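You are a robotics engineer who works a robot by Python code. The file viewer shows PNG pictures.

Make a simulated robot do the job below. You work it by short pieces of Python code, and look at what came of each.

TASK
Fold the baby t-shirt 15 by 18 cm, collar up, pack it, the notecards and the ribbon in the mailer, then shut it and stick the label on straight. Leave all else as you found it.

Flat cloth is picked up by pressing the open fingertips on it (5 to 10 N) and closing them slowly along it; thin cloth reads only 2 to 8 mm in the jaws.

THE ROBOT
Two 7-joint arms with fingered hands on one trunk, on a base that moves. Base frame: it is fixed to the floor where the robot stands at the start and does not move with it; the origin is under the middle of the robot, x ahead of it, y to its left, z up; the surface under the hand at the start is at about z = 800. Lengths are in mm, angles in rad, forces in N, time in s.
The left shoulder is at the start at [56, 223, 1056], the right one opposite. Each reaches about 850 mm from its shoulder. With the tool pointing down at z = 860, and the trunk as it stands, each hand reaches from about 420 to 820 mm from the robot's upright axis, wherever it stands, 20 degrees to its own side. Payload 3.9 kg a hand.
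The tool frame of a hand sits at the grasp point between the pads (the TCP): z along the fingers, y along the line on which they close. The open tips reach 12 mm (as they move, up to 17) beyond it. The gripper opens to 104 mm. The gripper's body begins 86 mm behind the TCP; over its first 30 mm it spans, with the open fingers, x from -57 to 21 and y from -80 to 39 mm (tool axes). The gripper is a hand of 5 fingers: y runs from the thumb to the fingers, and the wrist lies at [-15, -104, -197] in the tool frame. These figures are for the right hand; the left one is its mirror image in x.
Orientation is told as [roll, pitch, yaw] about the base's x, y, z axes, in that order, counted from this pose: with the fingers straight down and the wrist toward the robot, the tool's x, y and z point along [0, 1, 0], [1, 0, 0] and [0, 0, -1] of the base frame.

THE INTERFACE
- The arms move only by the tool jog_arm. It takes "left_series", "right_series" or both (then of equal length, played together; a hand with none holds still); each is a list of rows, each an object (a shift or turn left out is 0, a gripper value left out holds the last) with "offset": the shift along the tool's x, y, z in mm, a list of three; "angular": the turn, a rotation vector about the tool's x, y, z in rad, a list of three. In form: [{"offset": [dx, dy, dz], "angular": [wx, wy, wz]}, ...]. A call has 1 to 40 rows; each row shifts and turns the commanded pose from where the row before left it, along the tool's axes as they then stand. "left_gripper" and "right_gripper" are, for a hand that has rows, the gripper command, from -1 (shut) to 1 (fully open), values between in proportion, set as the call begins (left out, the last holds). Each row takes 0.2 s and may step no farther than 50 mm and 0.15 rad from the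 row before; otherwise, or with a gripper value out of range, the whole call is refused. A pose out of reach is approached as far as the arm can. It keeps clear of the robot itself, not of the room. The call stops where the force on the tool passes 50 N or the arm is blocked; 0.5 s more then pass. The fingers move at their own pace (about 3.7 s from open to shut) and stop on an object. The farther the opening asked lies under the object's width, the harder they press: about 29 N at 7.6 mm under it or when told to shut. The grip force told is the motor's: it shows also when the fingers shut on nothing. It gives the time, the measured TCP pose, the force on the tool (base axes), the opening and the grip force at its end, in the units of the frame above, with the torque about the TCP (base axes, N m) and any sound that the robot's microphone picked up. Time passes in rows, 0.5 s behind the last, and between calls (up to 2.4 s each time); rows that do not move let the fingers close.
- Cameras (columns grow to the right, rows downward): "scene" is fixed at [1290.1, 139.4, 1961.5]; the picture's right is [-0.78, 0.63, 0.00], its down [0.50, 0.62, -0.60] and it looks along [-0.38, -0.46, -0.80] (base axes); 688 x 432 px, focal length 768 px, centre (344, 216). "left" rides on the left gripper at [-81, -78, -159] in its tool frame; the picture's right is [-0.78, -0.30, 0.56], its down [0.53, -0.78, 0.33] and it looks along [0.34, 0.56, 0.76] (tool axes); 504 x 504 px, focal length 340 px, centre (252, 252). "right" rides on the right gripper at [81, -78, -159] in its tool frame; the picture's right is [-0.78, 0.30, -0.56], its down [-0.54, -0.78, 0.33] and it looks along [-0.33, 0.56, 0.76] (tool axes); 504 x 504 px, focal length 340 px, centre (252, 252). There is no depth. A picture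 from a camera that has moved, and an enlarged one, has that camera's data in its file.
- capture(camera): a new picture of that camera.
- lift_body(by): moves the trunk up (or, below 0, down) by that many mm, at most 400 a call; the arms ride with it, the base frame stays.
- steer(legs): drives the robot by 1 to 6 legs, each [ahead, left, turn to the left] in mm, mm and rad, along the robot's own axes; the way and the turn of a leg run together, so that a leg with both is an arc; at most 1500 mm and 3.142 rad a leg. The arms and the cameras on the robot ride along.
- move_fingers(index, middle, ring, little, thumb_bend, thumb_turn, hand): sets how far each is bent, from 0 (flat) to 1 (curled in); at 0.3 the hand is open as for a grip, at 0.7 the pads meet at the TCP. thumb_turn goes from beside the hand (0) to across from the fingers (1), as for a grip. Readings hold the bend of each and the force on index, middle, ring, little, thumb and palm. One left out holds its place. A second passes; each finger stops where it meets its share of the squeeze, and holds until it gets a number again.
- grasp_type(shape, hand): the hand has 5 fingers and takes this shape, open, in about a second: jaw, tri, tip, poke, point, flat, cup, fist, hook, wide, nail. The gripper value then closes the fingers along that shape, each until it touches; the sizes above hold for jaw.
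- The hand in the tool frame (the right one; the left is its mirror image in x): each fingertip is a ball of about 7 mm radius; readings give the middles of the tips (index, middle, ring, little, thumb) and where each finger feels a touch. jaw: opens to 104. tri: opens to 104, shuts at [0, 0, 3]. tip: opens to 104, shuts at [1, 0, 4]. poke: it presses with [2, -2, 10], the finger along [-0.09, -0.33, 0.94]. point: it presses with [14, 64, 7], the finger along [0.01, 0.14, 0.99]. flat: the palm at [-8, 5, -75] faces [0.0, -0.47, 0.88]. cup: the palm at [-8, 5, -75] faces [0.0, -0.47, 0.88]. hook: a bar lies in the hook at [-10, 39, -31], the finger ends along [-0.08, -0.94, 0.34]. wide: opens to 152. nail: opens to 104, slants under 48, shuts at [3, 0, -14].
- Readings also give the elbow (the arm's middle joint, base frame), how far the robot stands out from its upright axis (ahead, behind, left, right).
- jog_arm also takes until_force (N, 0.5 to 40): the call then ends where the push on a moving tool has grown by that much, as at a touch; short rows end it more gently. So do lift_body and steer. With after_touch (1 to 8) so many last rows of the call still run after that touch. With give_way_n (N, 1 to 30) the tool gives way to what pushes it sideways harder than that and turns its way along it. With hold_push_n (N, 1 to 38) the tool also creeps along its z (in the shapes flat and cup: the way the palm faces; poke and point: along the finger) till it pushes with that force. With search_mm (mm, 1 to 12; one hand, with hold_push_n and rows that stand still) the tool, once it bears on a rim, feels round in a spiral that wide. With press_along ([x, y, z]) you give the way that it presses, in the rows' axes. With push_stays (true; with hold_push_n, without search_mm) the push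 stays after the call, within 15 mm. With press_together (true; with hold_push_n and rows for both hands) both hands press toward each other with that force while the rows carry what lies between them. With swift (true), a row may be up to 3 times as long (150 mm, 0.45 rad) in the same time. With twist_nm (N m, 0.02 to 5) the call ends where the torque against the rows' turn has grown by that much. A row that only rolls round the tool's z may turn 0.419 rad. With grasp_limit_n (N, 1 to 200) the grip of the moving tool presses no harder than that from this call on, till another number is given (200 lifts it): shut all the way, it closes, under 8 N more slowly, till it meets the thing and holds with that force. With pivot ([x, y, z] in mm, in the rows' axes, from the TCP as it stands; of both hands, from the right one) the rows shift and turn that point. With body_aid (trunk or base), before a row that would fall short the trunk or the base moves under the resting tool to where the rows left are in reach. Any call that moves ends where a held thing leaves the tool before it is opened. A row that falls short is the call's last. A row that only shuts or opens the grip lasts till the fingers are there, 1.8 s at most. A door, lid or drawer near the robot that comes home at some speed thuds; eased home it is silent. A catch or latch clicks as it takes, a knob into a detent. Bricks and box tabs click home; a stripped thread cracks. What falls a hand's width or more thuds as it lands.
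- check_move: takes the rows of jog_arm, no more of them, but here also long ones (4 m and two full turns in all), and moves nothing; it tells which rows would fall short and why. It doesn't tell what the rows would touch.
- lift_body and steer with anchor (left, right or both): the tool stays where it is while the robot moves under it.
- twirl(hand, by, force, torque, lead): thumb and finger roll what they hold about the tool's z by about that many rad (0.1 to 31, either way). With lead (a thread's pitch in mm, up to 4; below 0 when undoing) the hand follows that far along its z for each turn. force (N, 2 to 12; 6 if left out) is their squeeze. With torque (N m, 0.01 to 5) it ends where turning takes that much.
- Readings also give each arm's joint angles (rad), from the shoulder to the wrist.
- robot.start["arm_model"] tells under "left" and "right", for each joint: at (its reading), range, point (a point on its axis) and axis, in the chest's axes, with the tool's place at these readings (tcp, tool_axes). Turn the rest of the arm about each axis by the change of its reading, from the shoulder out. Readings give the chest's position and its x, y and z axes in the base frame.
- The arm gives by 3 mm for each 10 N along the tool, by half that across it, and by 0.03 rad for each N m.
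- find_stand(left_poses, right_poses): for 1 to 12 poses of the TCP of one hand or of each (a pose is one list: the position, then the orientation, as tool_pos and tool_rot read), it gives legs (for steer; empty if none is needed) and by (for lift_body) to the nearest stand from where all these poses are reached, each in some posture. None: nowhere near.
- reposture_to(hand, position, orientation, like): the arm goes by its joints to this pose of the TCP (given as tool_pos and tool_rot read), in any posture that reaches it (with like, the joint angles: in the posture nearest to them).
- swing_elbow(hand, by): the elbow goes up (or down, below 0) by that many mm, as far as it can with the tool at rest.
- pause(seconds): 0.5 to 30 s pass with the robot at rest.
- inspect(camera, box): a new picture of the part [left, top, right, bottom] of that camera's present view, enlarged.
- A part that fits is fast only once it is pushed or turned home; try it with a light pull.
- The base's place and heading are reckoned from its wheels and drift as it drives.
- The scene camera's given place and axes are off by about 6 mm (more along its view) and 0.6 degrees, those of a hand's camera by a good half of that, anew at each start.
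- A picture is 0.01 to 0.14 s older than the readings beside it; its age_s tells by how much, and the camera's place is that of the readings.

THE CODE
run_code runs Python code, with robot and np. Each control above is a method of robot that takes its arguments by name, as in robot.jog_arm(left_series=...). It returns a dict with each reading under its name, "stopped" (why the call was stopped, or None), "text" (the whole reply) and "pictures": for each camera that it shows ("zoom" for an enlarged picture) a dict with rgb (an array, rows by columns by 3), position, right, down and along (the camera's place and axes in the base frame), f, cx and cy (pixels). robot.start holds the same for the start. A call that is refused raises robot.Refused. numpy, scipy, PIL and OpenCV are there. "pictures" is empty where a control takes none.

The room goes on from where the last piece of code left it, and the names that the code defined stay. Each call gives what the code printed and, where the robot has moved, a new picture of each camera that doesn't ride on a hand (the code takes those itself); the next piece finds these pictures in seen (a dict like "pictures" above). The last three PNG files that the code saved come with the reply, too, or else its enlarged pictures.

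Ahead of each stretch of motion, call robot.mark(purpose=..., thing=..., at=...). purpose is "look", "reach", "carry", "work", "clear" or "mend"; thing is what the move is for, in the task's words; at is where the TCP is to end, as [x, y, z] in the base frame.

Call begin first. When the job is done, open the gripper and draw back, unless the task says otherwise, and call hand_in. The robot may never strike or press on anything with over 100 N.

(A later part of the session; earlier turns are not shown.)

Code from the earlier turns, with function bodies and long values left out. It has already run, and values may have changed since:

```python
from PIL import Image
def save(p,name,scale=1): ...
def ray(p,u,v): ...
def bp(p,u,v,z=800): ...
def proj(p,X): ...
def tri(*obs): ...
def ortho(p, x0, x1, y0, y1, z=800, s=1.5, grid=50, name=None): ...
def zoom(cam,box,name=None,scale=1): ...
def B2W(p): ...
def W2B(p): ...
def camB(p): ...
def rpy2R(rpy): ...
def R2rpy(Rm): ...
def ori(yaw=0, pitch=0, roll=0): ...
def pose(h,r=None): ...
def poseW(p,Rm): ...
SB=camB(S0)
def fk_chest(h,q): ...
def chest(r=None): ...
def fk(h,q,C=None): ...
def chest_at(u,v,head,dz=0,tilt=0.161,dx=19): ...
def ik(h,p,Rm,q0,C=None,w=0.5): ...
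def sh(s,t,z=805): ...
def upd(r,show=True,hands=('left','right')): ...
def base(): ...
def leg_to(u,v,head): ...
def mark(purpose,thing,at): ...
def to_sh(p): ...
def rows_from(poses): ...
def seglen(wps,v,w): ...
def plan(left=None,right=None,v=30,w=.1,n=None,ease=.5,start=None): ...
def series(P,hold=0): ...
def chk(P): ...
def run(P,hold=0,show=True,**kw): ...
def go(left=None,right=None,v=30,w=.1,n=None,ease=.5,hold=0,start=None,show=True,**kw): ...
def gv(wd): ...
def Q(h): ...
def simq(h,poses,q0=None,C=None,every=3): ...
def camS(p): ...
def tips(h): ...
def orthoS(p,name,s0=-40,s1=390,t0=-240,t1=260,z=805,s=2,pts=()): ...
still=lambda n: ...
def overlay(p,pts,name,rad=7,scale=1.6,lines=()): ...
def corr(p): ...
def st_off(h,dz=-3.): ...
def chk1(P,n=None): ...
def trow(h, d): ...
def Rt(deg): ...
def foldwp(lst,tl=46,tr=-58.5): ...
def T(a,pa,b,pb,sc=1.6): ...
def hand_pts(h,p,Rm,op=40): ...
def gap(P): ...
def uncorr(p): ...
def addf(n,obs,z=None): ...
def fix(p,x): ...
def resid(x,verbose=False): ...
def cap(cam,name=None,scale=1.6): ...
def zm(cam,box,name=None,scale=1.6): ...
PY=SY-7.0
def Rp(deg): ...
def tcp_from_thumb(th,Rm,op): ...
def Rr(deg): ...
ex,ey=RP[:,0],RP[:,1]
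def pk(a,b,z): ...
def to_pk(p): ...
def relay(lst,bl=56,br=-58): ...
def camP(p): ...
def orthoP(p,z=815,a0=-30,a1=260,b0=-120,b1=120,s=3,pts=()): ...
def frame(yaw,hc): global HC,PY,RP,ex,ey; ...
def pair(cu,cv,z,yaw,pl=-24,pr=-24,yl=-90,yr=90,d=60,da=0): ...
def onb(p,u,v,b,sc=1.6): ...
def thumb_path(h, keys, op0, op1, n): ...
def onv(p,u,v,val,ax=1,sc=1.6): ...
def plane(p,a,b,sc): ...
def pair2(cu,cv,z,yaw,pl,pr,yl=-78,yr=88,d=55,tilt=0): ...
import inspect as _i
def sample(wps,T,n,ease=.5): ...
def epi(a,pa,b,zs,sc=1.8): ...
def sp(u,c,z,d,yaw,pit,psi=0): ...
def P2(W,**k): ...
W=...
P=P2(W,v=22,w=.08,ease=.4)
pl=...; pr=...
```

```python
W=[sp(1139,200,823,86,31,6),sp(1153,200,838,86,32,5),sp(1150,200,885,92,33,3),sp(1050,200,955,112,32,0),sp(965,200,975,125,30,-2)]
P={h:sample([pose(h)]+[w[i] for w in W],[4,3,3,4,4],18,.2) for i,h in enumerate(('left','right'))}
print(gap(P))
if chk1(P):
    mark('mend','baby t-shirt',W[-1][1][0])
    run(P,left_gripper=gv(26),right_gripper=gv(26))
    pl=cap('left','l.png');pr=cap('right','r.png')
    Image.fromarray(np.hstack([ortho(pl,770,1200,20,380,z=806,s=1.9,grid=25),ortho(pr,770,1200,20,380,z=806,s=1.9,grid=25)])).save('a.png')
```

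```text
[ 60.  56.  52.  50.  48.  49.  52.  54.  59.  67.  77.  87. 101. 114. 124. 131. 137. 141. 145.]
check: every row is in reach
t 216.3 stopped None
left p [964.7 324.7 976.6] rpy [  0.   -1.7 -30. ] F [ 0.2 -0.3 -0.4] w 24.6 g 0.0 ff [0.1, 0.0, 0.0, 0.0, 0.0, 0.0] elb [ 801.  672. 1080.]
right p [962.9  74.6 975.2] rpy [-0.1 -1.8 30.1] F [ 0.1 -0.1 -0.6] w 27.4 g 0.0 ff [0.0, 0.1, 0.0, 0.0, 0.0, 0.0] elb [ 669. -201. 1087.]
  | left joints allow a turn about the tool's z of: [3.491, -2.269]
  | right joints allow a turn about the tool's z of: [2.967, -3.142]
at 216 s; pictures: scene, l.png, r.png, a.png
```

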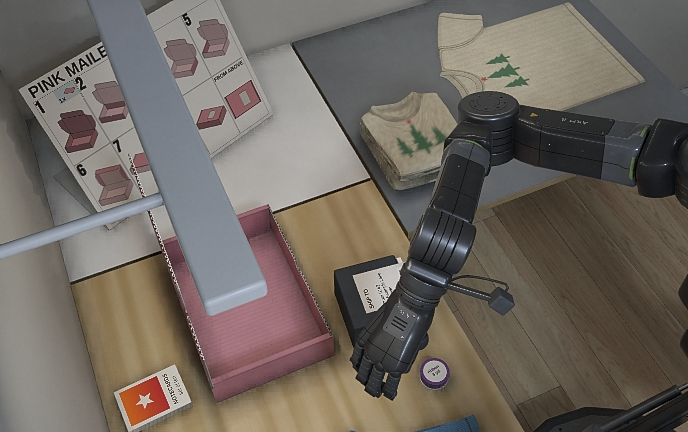

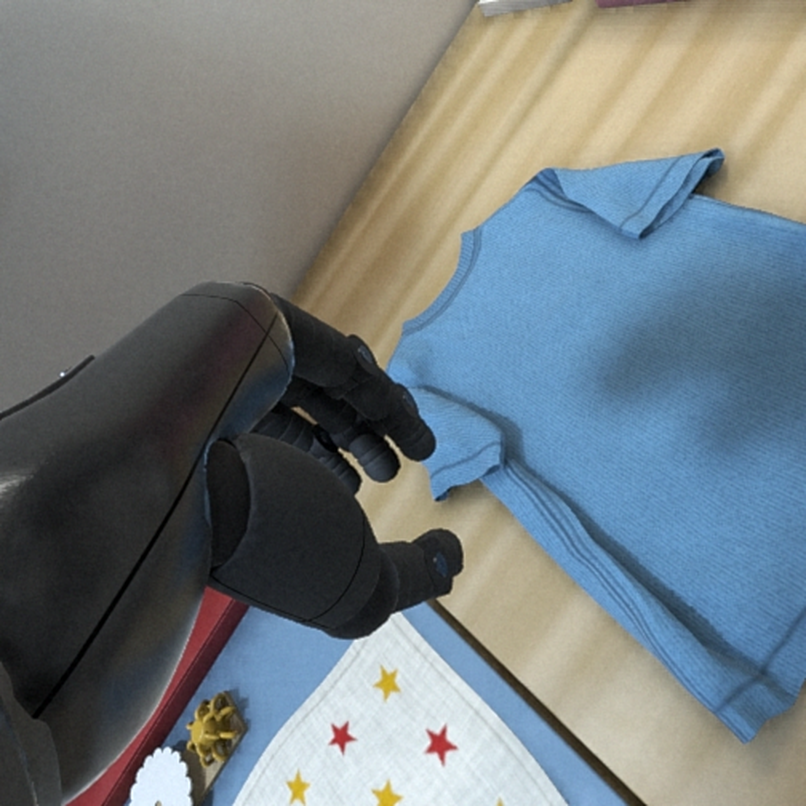

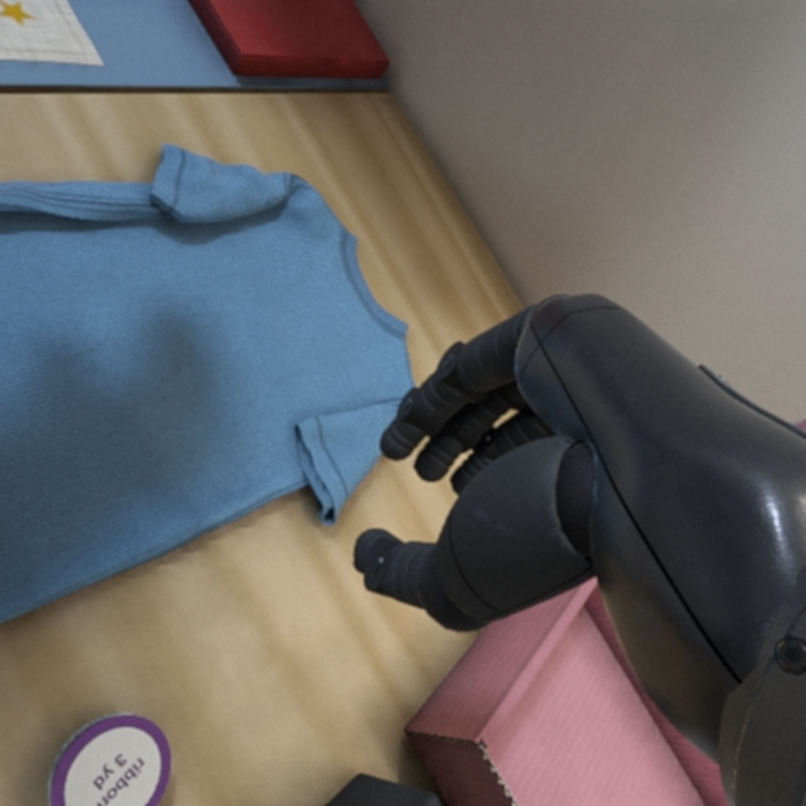

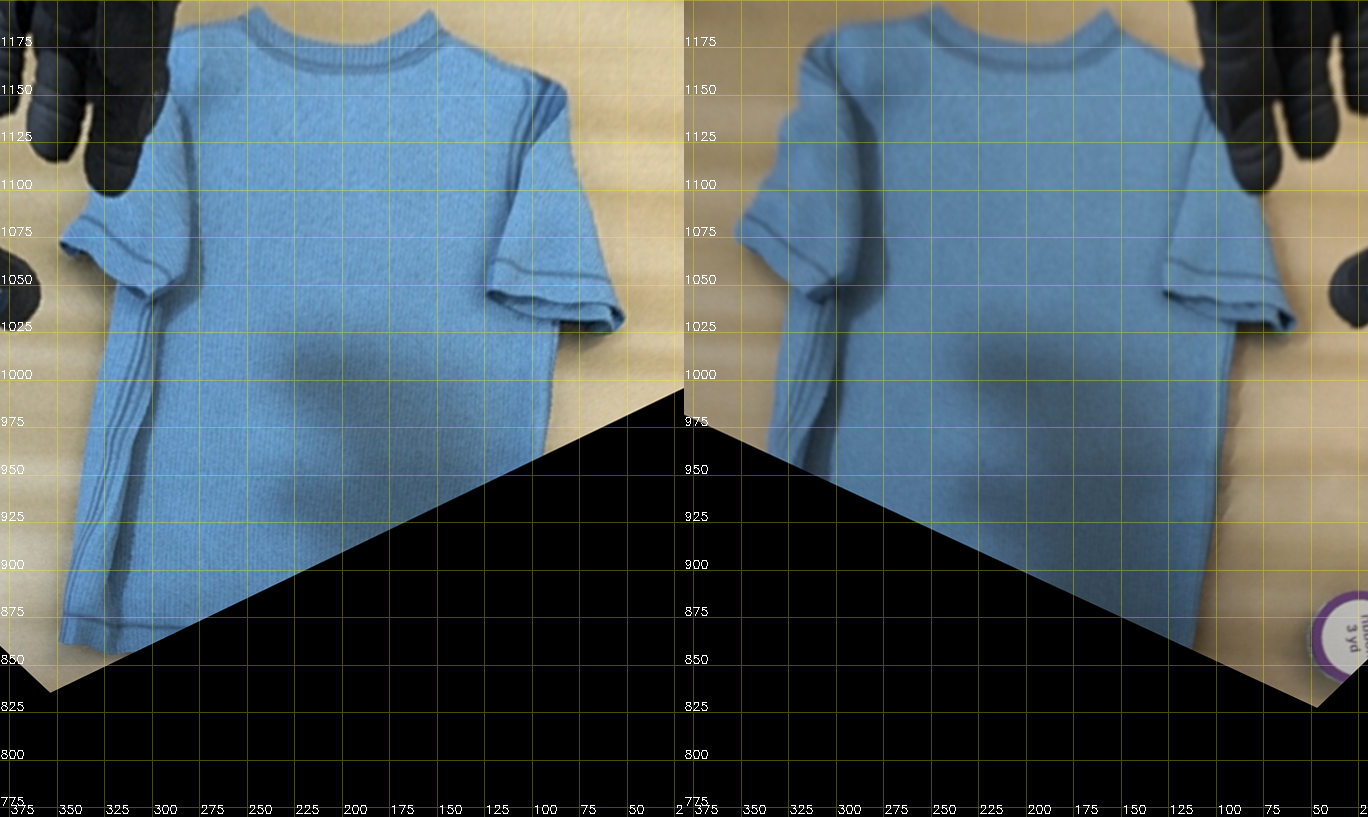

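```python
for n,a,b in[('R cuff top',(639,238),(296,424)),('R cuff low',(722,150),(328,525)),('R sh',(545,169),(412,392)),('collar R',(462,234),(408,325)),('collar L',(403,323),(357,238)),('L cuff top',(503,466),(152,203)),('L cuff low',(436,501),(165,145)),('R armpit',(697,194),(308,486))]:
    X,r_=T(pl,a,pr,b);print(n,X.round(0),np.round(r_,1))
print('hem L',bp(pl,745/1.6,741/1.6,805))
zs=zm('scene',[400,370,510,432],'a.png',1.6)
zl=zm('left',[220,200,504,490],'l.png',1.8)
zr=zm('right',[0,60,280,340],'r.png',1.8)
print(bp(SB,474,416,804),bp(SB,481,430,804))
```

```text
R cuff top [1041.  128.  815.] [0.2 0.2]
R cuff low [1022.   61.  817.] [1.4 1.4]
R sh [1121.  106.  842.] [0.8 0.8]
collar R [1186.  157.  814.] [0.1 0.1]
collar L [1193.  245.  810.] [0. 0.]
L cuff top [1035.  302.  817.] [0.4 0.4]
L cuff low [1069.  347.  813.] [1.4 1.4]
R armpit [1025.   89.  812.] [0.5 0.5]
hem L [862.88 347.89 805.  ]
[831.9  121.98 804.  ] [833.28 146.28 804.  ]
at 216 s; pictures: a.png, l.png, r.png
```

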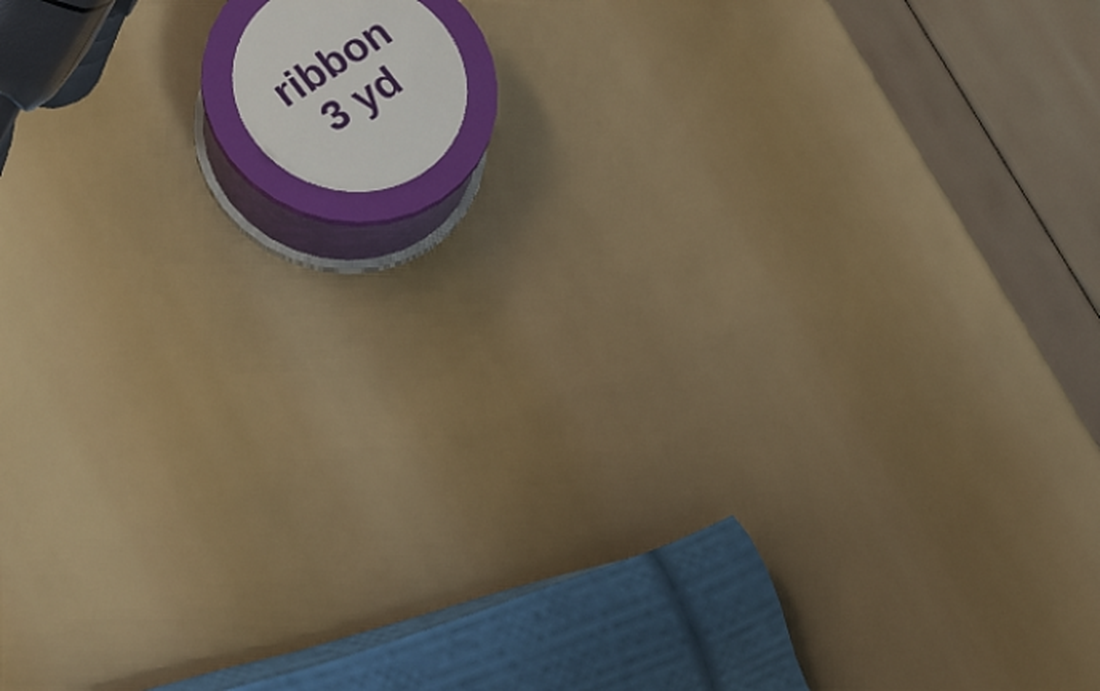

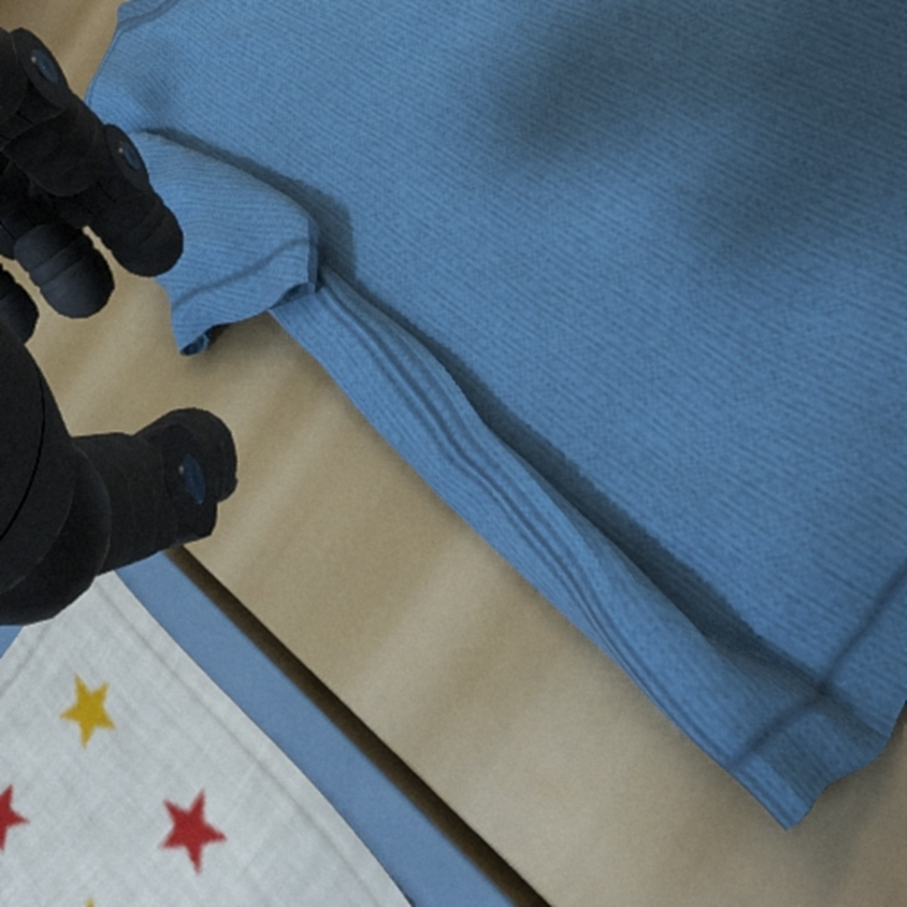

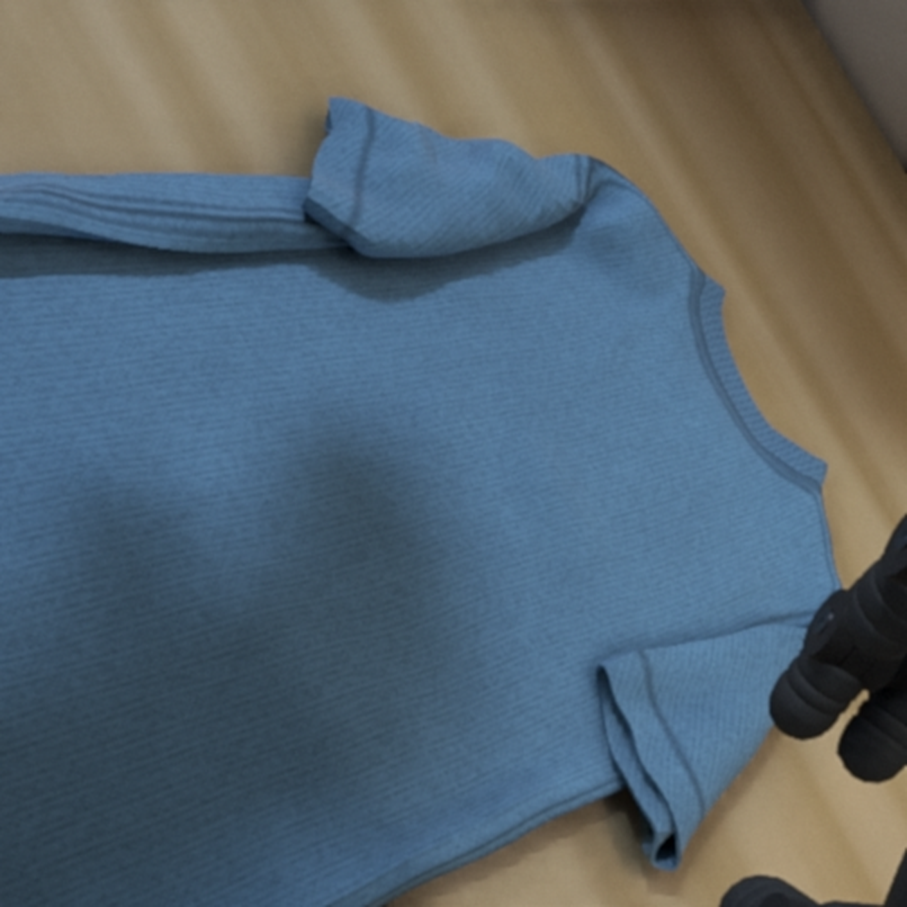

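```python
frame(-6.7,(851,241))
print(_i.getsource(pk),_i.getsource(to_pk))
hr=bp(zs,733/1.6,517/1.6,805)+[4,-6,0]; print('hem R',hr,to_pk(hr))
for X in [(863,348,805),(1025,89,812),(1022,61,817),(1041,128,815),(1186,157,814),(1193,245,810),(1069,347,813),(1035,302,817)]: print(X,to_pk(np.array(X,float)).round(0))
for px in [(530,690),(560,650),(600,620)]: pass
for z in (812,820): print([to_pk(bp(pl,x/1.6,y/1.6,z)).round(0) for x,y in[(545,169),(590,168),(650,160),(715,150)]],[to_pk(bp(pr,x/1.6,y/1.6,z)).round(0) for x,y in[(380,458),(350,495)]])
YL,YR=PY-88,PY+86
aL=pk(18,-120,850);aR=pk(238,-128,855)
P=plan([(pk(45,20,945),ori(-62,-3)),(pk(20,-90,895),ori(-88,0)),(aL,ori(YL,0))],[(pk(200,-150,950),ori(55,-2)),(pk(232,-135,900),ori(74,0)),(aR,ori(YR,0))],v=30,w=.11)
print(len(P['left']),gap(P)); simq('left',P['left']);simq('right',P['right']); chk1(P)
```

```text
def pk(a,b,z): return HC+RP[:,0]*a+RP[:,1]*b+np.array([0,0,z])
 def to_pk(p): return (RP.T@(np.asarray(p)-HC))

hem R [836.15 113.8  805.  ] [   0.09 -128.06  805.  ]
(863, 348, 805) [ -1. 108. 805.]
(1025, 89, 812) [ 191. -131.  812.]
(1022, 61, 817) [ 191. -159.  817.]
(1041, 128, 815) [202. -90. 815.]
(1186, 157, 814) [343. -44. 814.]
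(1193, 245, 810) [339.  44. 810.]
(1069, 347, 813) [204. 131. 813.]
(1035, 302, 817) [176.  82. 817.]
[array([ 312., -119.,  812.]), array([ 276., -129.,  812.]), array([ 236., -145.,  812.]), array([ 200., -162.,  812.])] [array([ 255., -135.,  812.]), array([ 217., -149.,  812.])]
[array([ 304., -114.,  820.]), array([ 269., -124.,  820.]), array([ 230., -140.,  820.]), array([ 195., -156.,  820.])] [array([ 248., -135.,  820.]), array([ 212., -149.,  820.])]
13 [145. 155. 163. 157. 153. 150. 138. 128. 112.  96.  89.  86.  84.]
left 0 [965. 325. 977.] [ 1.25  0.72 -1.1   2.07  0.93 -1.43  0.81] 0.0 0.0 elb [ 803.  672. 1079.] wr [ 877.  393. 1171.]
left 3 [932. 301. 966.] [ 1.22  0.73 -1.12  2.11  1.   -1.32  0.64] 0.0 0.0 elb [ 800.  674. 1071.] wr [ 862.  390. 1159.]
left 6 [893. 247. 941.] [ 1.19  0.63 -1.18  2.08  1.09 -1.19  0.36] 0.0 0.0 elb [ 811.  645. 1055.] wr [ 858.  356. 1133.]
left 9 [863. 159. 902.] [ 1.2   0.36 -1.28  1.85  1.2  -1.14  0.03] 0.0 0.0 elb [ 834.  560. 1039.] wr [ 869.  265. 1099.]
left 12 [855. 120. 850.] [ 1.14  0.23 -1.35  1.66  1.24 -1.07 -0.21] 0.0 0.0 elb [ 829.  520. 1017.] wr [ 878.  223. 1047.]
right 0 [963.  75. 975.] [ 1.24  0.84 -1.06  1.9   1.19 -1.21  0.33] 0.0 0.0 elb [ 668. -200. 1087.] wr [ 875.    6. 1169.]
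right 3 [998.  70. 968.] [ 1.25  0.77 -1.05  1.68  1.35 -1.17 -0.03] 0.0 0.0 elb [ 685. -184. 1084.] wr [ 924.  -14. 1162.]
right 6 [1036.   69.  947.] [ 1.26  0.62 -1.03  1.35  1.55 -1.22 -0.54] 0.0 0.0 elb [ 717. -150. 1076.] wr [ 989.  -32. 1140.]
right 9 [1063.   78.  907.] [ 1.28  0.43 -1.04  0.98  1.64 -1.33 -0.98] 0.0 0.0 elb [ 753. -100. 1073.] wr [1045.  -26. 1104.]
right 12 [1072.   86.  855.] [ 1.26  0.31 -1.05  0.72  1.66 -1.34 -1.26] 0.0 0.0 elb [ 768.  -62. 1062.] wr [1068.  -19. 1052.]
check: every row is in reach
at 216 s; pictures: scene
```

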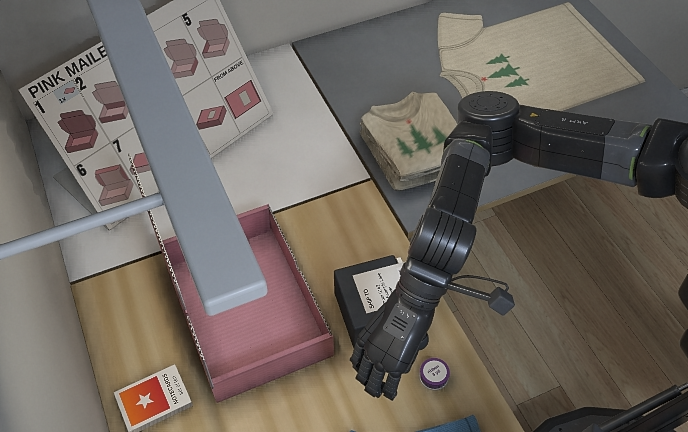

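```python
aL=pk(18,-117,838);aR=pk(232,-129,845)
RL=ori(YL,0);RR=ori(YR,-8)
P=plan([(pk(45,20,945),ori(-62,-3)),(pk(20,-90,895),ori(-88,0)),(aL,RL)],[(pk(200,-150,950),ori(55,-4)),(pk(228,-135,900),ori(74,-7)),(aR,RR)],v=28,w=.11)
if chk1(P):
    mark('mend','baby t-shirt',aR)
    run(P,left_gripper=gv(24),right_gripper=gv(27))
    pl=cap('left','l.png');pr=cap('right','r.png')
    Image.fromarray(np.hstack([orthoP(pl,806,-30,380,-190,50,2,tips('left')),orthoP(pr,812,-30,380,-190,50,2,tips('right'))])).save('a.png')
```

```text
check: every row is in reach
t 219.9 stopped None
left p [855.4 122.6 837.5] rpy [  0.1   0.1 -94.9] F [ 0.1 -0.1 -0.3] w 23.5 g 0.1 ff [0.0, 0.0, 0.0, 0.1, 0.0, 0.0] elb [ 827.  524. 1017.]
right p [1067.6   85.3  845.2] rpy [ 0.  -8.  79.4] F [-0.6  0.4 -0.8] w 27.5 g 0.1 ff [0.1, 0.0, 0.0, 0.1, 0.0, 0.1] elb [ 755.  -75. 1045.]
  | left joints allow a turn about the tool's z of: [2.094, -3.142]
  | right joints allow a turn about the tool's z of: [3.316, -0.175]
at 220 s; pictures: scene, l.png, r.png, a.png
```

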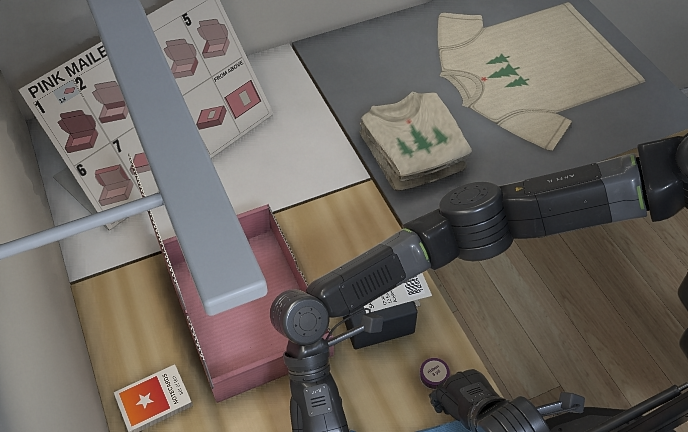

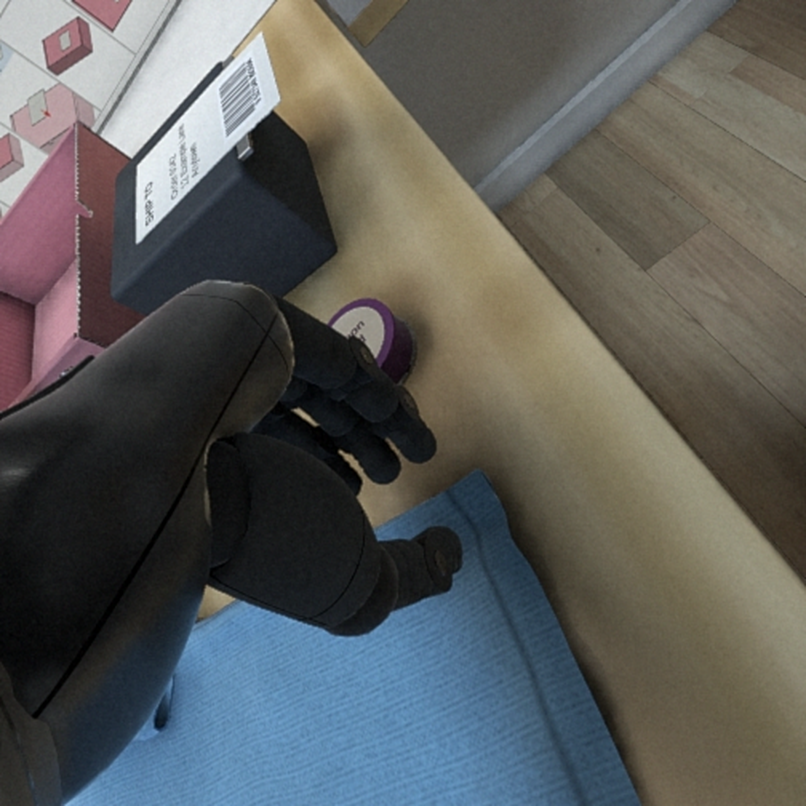

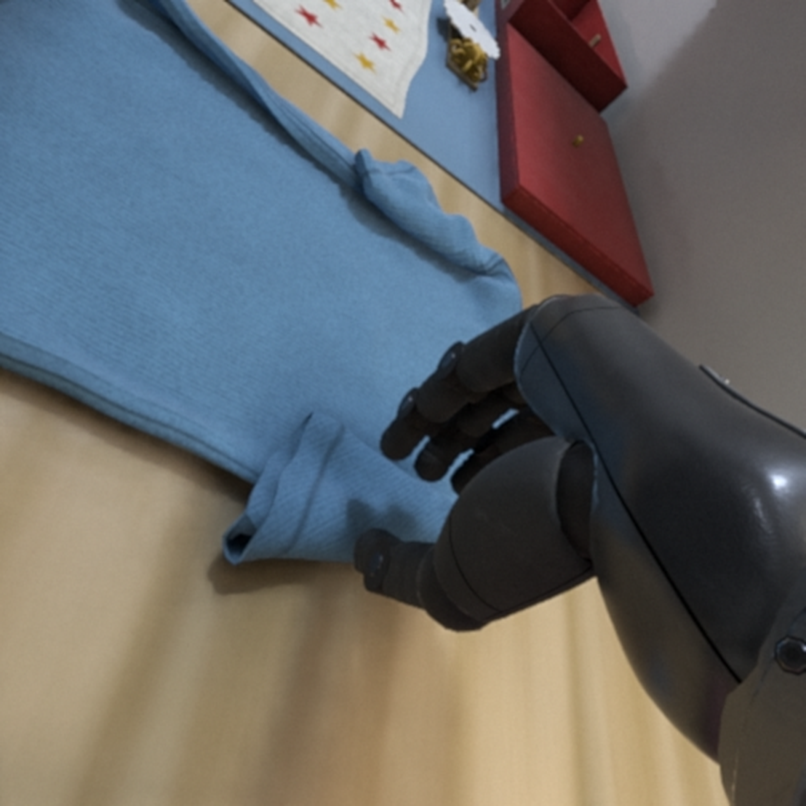

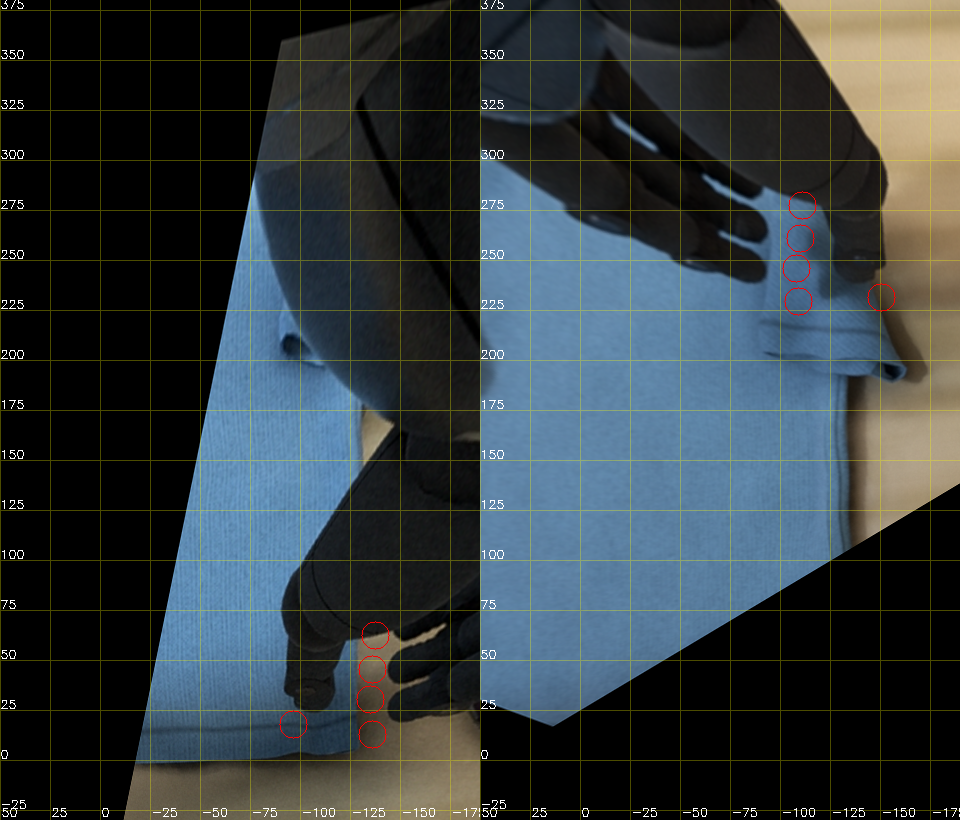

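```python
def pinch(shift,push=6,n=5):
    hs=list(shift)
    upd(robot.jog_arm(**{h+'_series':still(3) for h in hs},hold_push_n=push),hands=hs)
    a={h+'_series':[trow(h,np.array(shift[h])/n)]*n+still(3) for h in hs}
    a.update({h+'_gripper':-1 for h in hs})
    upd(robot.jog_arm(**a,hold_push_n=push),hands=hs)
mark('mend','baby t-shirt',pk(232,-120,815))
go([(pk(20,-119,813.5),RL)],[(pk(232,-132,815.5),RR)],v=9)
pinch({'left':ey*11,'right':ey*8})
print(to_pk(pose('left')[0]),to_pk(pose('right')[0]))
go([(pk(20,-102,832),RL),(pk(20,-82,850),RL)],[(pk(232,-116,838),RR),(pk(232,-90,864),RR)],v=11,start={h:st_off(h,-2) for h in('left','right')})
pl=cap('left','l.png');pr=cap('right','r.png')
```

```text
t 221.1 stopped None
left p [857.3 120.4 813.3] rpy [ -0.2  -0.3 -94.4] F [ 0.3 -0.3  0.1] w 23.5 g 0.1 ff [0.1, 0.0, 0.0, 0.1, 0.0, 0.0] elb [ 822.  523. 1005.]
right p [1066.4   82.8  816.1] rpy [ 0.1 -8.  79.4] F [-0.4  0.3 -0.8] w 27.5 g 0.1 ff [0.1, 0.0, 0.0, 0.0, 0.0, 0.0] elb [ 755.  -66. 1035.]
  | left joints allow a turn about the tool's z of: [1.92, -1.92]
  | right joints allow a turn about the tool's z of: [3.316, -0.175]
t 222.0 stopped None
left p [856.8 120.1 812.1] rpy [  0.   -0.3 -94.4] F [0.6 0.7 6.9] w 24.2 g 0.0 ff [0.0, 0.1, 0.0, 0.0, 0.1, 0.0] elb [ 821.  521. 1004.]
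right p [1066.6   82.9  815.6] rpy [-0.1 -7.9 79.4] F [-1.5 -1.2  8.3] w 25.8 g 0.2 ff [0.0, 0.0, 0.1, 0.0, 8.9, 0.1] elb [ 756.  -63. 1036.]
  | left joints allow a turn about the tool's z of: [1.92, -1.92]
  | right joints allow a turn about the tool's z of: [3.316, -0.175]
t 224.2 stopped None
left p [858.6 130.1 812.1] rpy [ -0.1  -0.4 -94.4] F [0.7 0.3 6.4] w 0.0 g 29.0 ff [0.1, 0.1, 0.0, 0.0, 0.0, 0.0] elb [ 820.  532. 1004.]
right p [1067.6   92.2  814.7] rpy [-0.1 -8.1 79.5] F [-1.1 -0.6  4.6] w 0.0 g 29.0 ff [0.0, 0.0, 0.1, 0.0, 0.1, 0.1] elb [ 757.  -60. 1035.]
  | left joints allow a turn about the tool's z of: [2.094, -1.92]
  | right joints allow a turn about the tool's z of: [3.316, -0.175]
[  20.48 -109.23  812.1 ] [ 232.45 -122.56  814.7 ]
t 226.0 stopped None
left p [861.3 158.4 848.3] rpy [  0.1   0.1 -94.9] F [ 0.5 -0.2 -0.5] w 0.0 g 28.8 ff [0.0, 0.0, 0.0, 0.0, 0.0, 0.0] elb [ 825.  558. 1021.]
right p [1070.3  124.1  862.7] rpy [ 0.1 -7.9 78.9] F [-0.8  0.1 -0.8] w 0.0 g 28.4 ff [0.0, 0.1, 0.0, 0.0, 0.0, 0.0] elb [ 760.  -63. 1046.]
  | left joints allow a turn about the tool's z of: [2.793, -1.745]
  | right joints allow a turn about the tool's z of: [3.142, -0.349]
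at 228 s; pictures: scene, l.png, r.png
```

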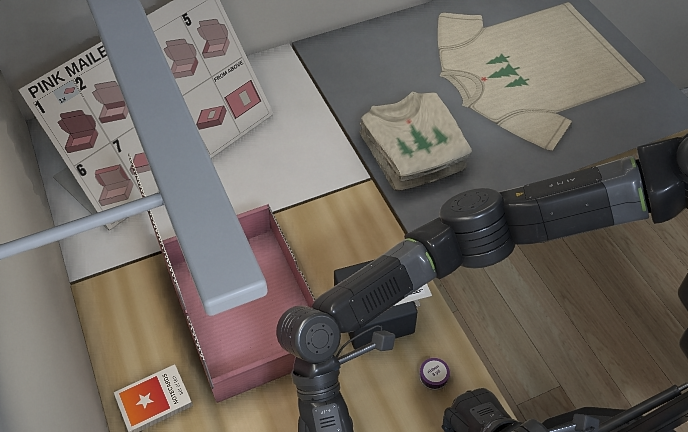

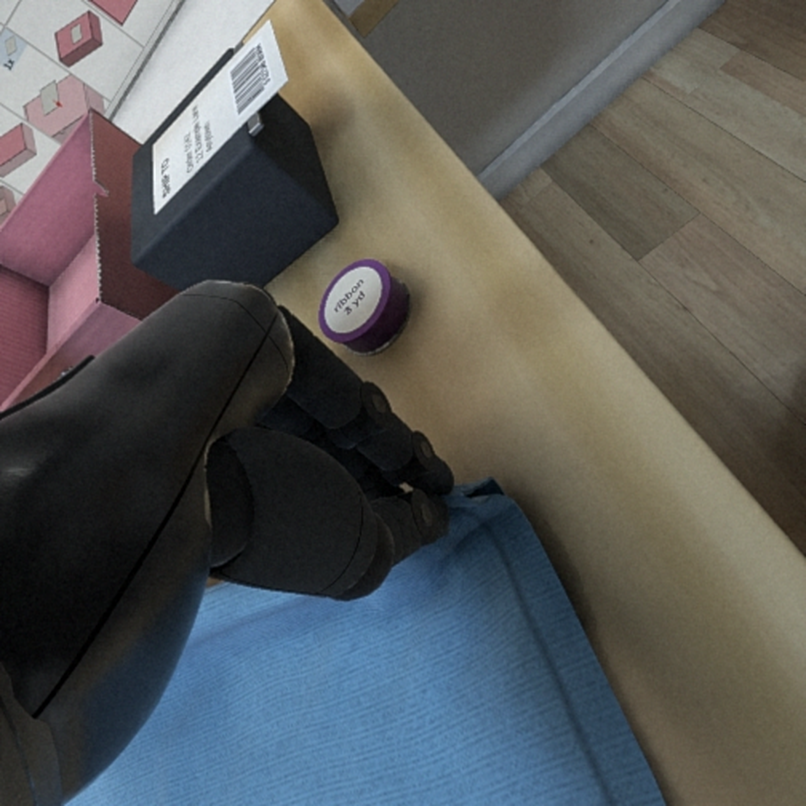

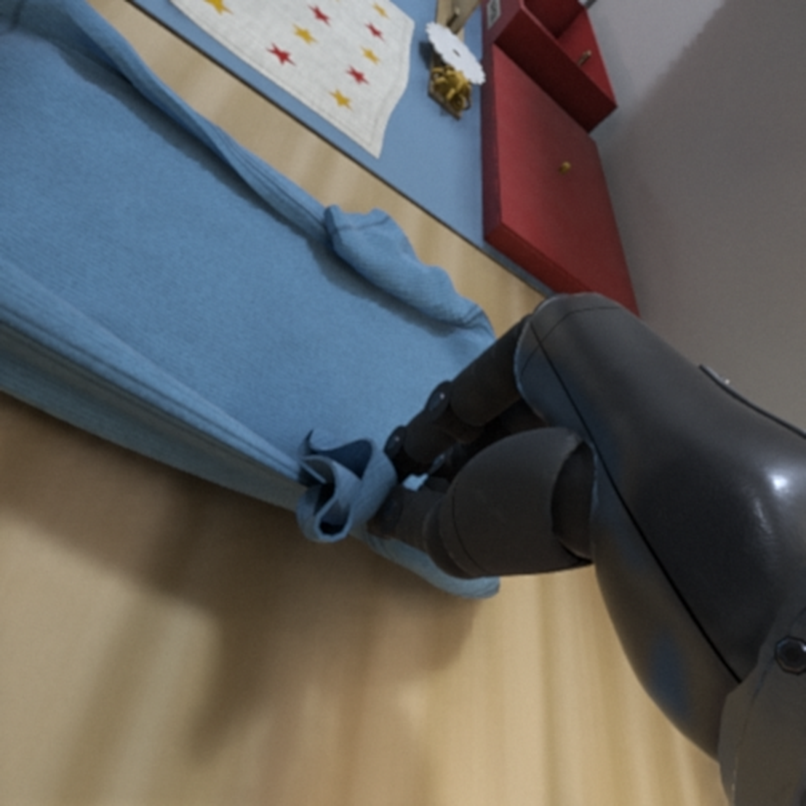

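```python
RL2=ori(YL,8);RR2=ori(YR,-14)
go([(pk(20,-55,848),ori(YL,3)),(pk(20,-32,836),ori(YL,6)),(pk(20,-25,823),RL2)],[(pk(232,-58,864),ori(YR,-10)),(pk(232,-26,848),ori(YR,-12)),(pk(232,-14,830),RR2)],v=12,ease=.3)
pl=cap('left','l.png');pr=cap('right','r.png')
Image.fromarray(np.hstack([orthoP(pl,808,-30,380,-130,140,2,tips('left')),orthoP(pr,808,-30,380,-130,140,2,tips('right'))])).save('a.png')
```

```text
t 232.4 stopped None
left p [867.4 213.6 823. ] rpy [  0.    7.8 -94.8] F [ 0.4 -0.5 -0.3] w 0.0 g 28.6 ff [0.1, 0.1, 0.1, 0.0, 0.1, 0.1] elb [ 821.  584. 1025.]
right p [1080.   200.6  830.2] rpy [ -0.2 -14.1  79.4] F [-0.5  0.8 -1.2] w 0.0 g 29.0 ff [0.0, 0.0, 0.0, 0.0, 0.0, 0.0] elb [ 769.  -11. 1027.]
  | left joints allow a turn about the tool's z of: [2.793, -1.745]
  | right joints allow a turn about the tool's z of: [2.967, -0.175]
at 232 s; pictures: scene, l.png, r.png, a.png
```

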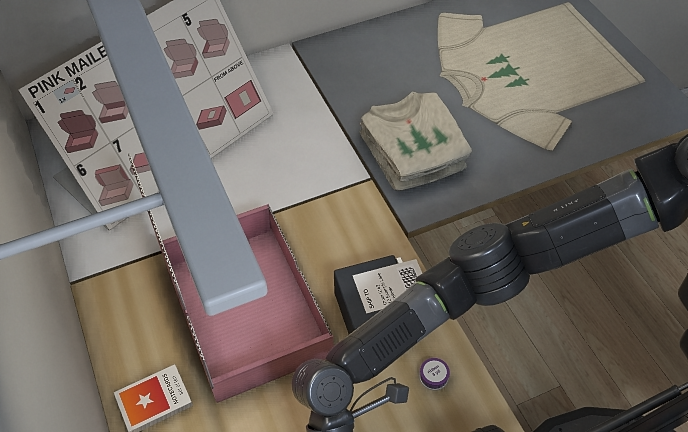

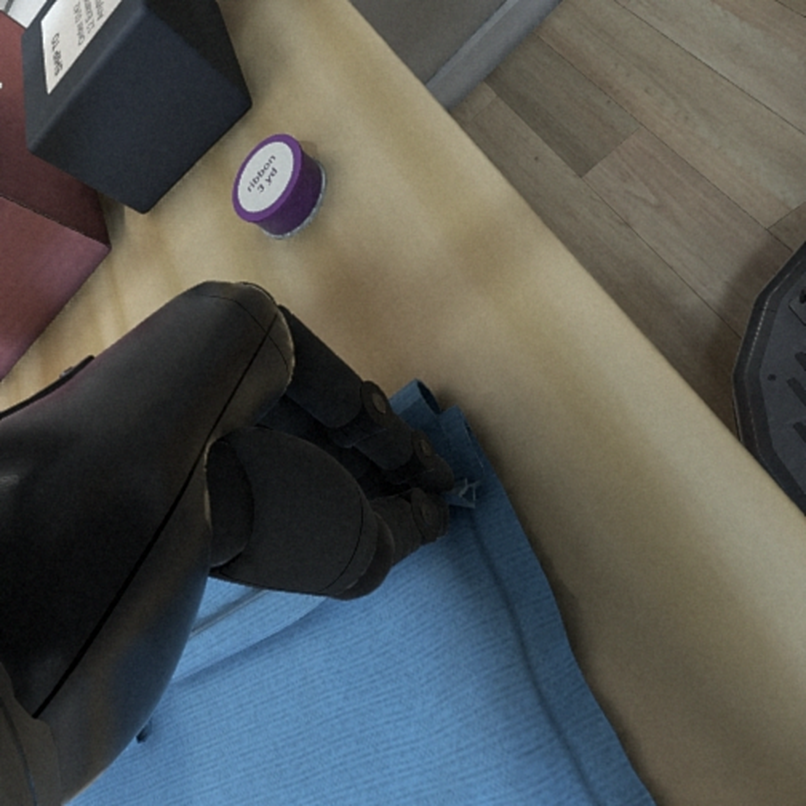

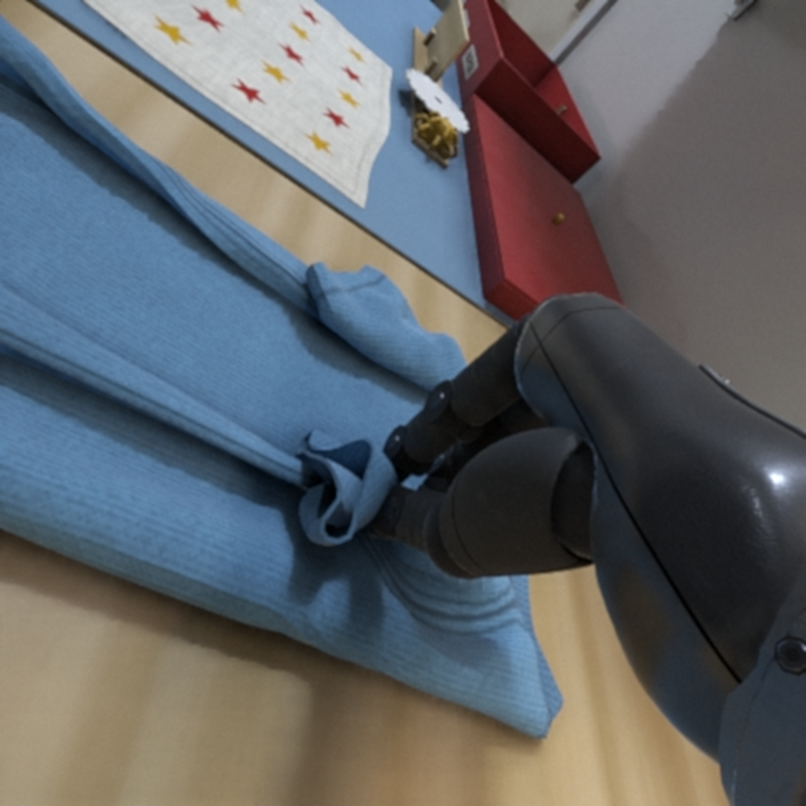

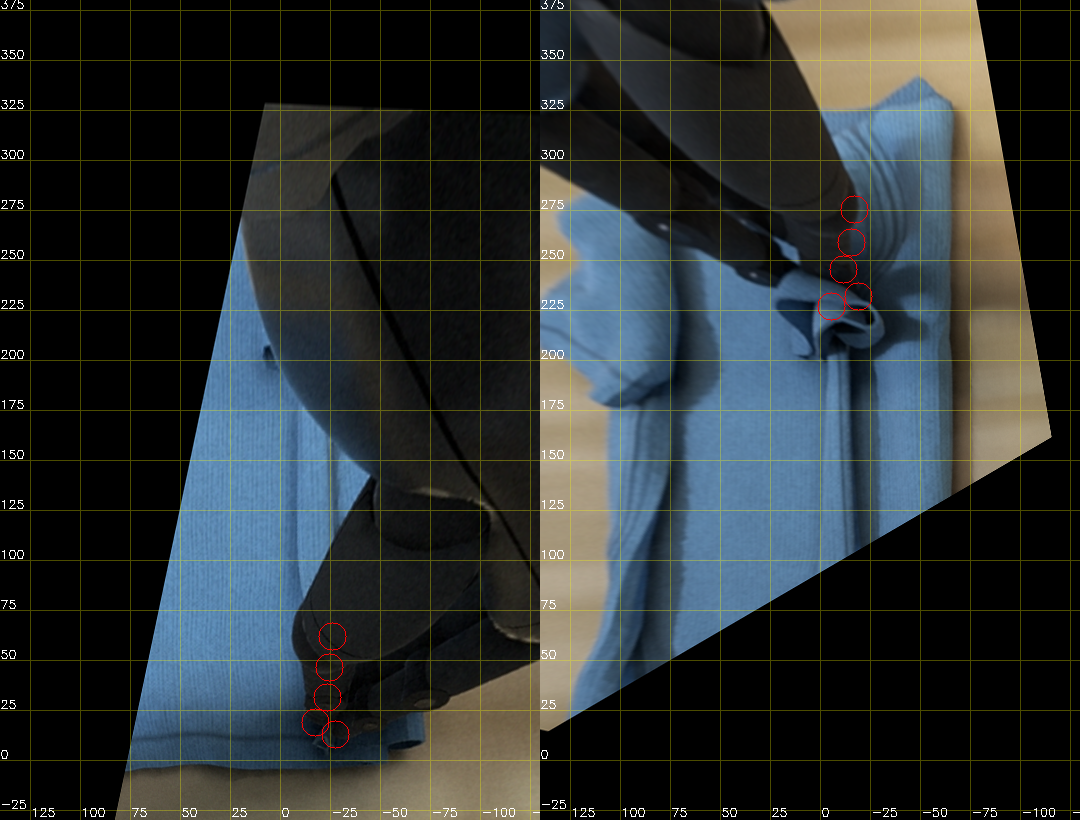

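```python
WL=[(pk(20,-31,823),RL2),(pk(20,-24,823),RL2),(pk(20,-12,838),RL2),(pk(35,10,885),ori(-92,2))]
WR=[(pk(232,-26,830),RR2),(pk(232,-19,830),RR2),(pk(232,-6,846),RR2),(pk(222,0,893),ori(YR,-10))]
mark('mend','baby t-shirt',WR[-1][0])
go([WL[0]],[WR[0]],v=5,show=False)
P={'left':sample([pose('left')]+WL[1:],[4,3,4],11,.1),'right':sample([pose('right')]+WR[1:],[4,3,4],11,.1)}
run(P,left_gripper=gv(24),right_gripper=gv(24))
pl=cap('left','l.png');pr=cap('right','r.png')
Image.fromarray(np.hstack([orthoP(pl,808,-30,380,-130,140,2),orthoP(pr,808,-30,380,-130,140,2)])).save('a.png')
```

```text
t 236.2 stopped None
left p [886.9 247.  884.6] rpy [  0.    2.  -91.7] F [ 0.1 -0.1 -0.6] w 22.2 g 0.1 ff [0.1, 0.0, 0.0, 0.1, 0.0, 0.0] elb [ 814.  631. 1050.]
right p [1071.6  215.   892.8] rpy [ 0.3 -9.6 79.2] F [-0.7  0.3 -1. ] w 25.0 g 0.1 ff [0.1, 0.0, 0.0, 0.0, 0.1, 0.0] elb [ 776.  -27. 1052.]
  | left joints allow a turn about the tool's z of: [2.793, -2.967]
  | right joints allow a turn about the tool's z of: [2.967, -0.349]
at 236 s; pictures: scene, l.png, r.png, a.png
```

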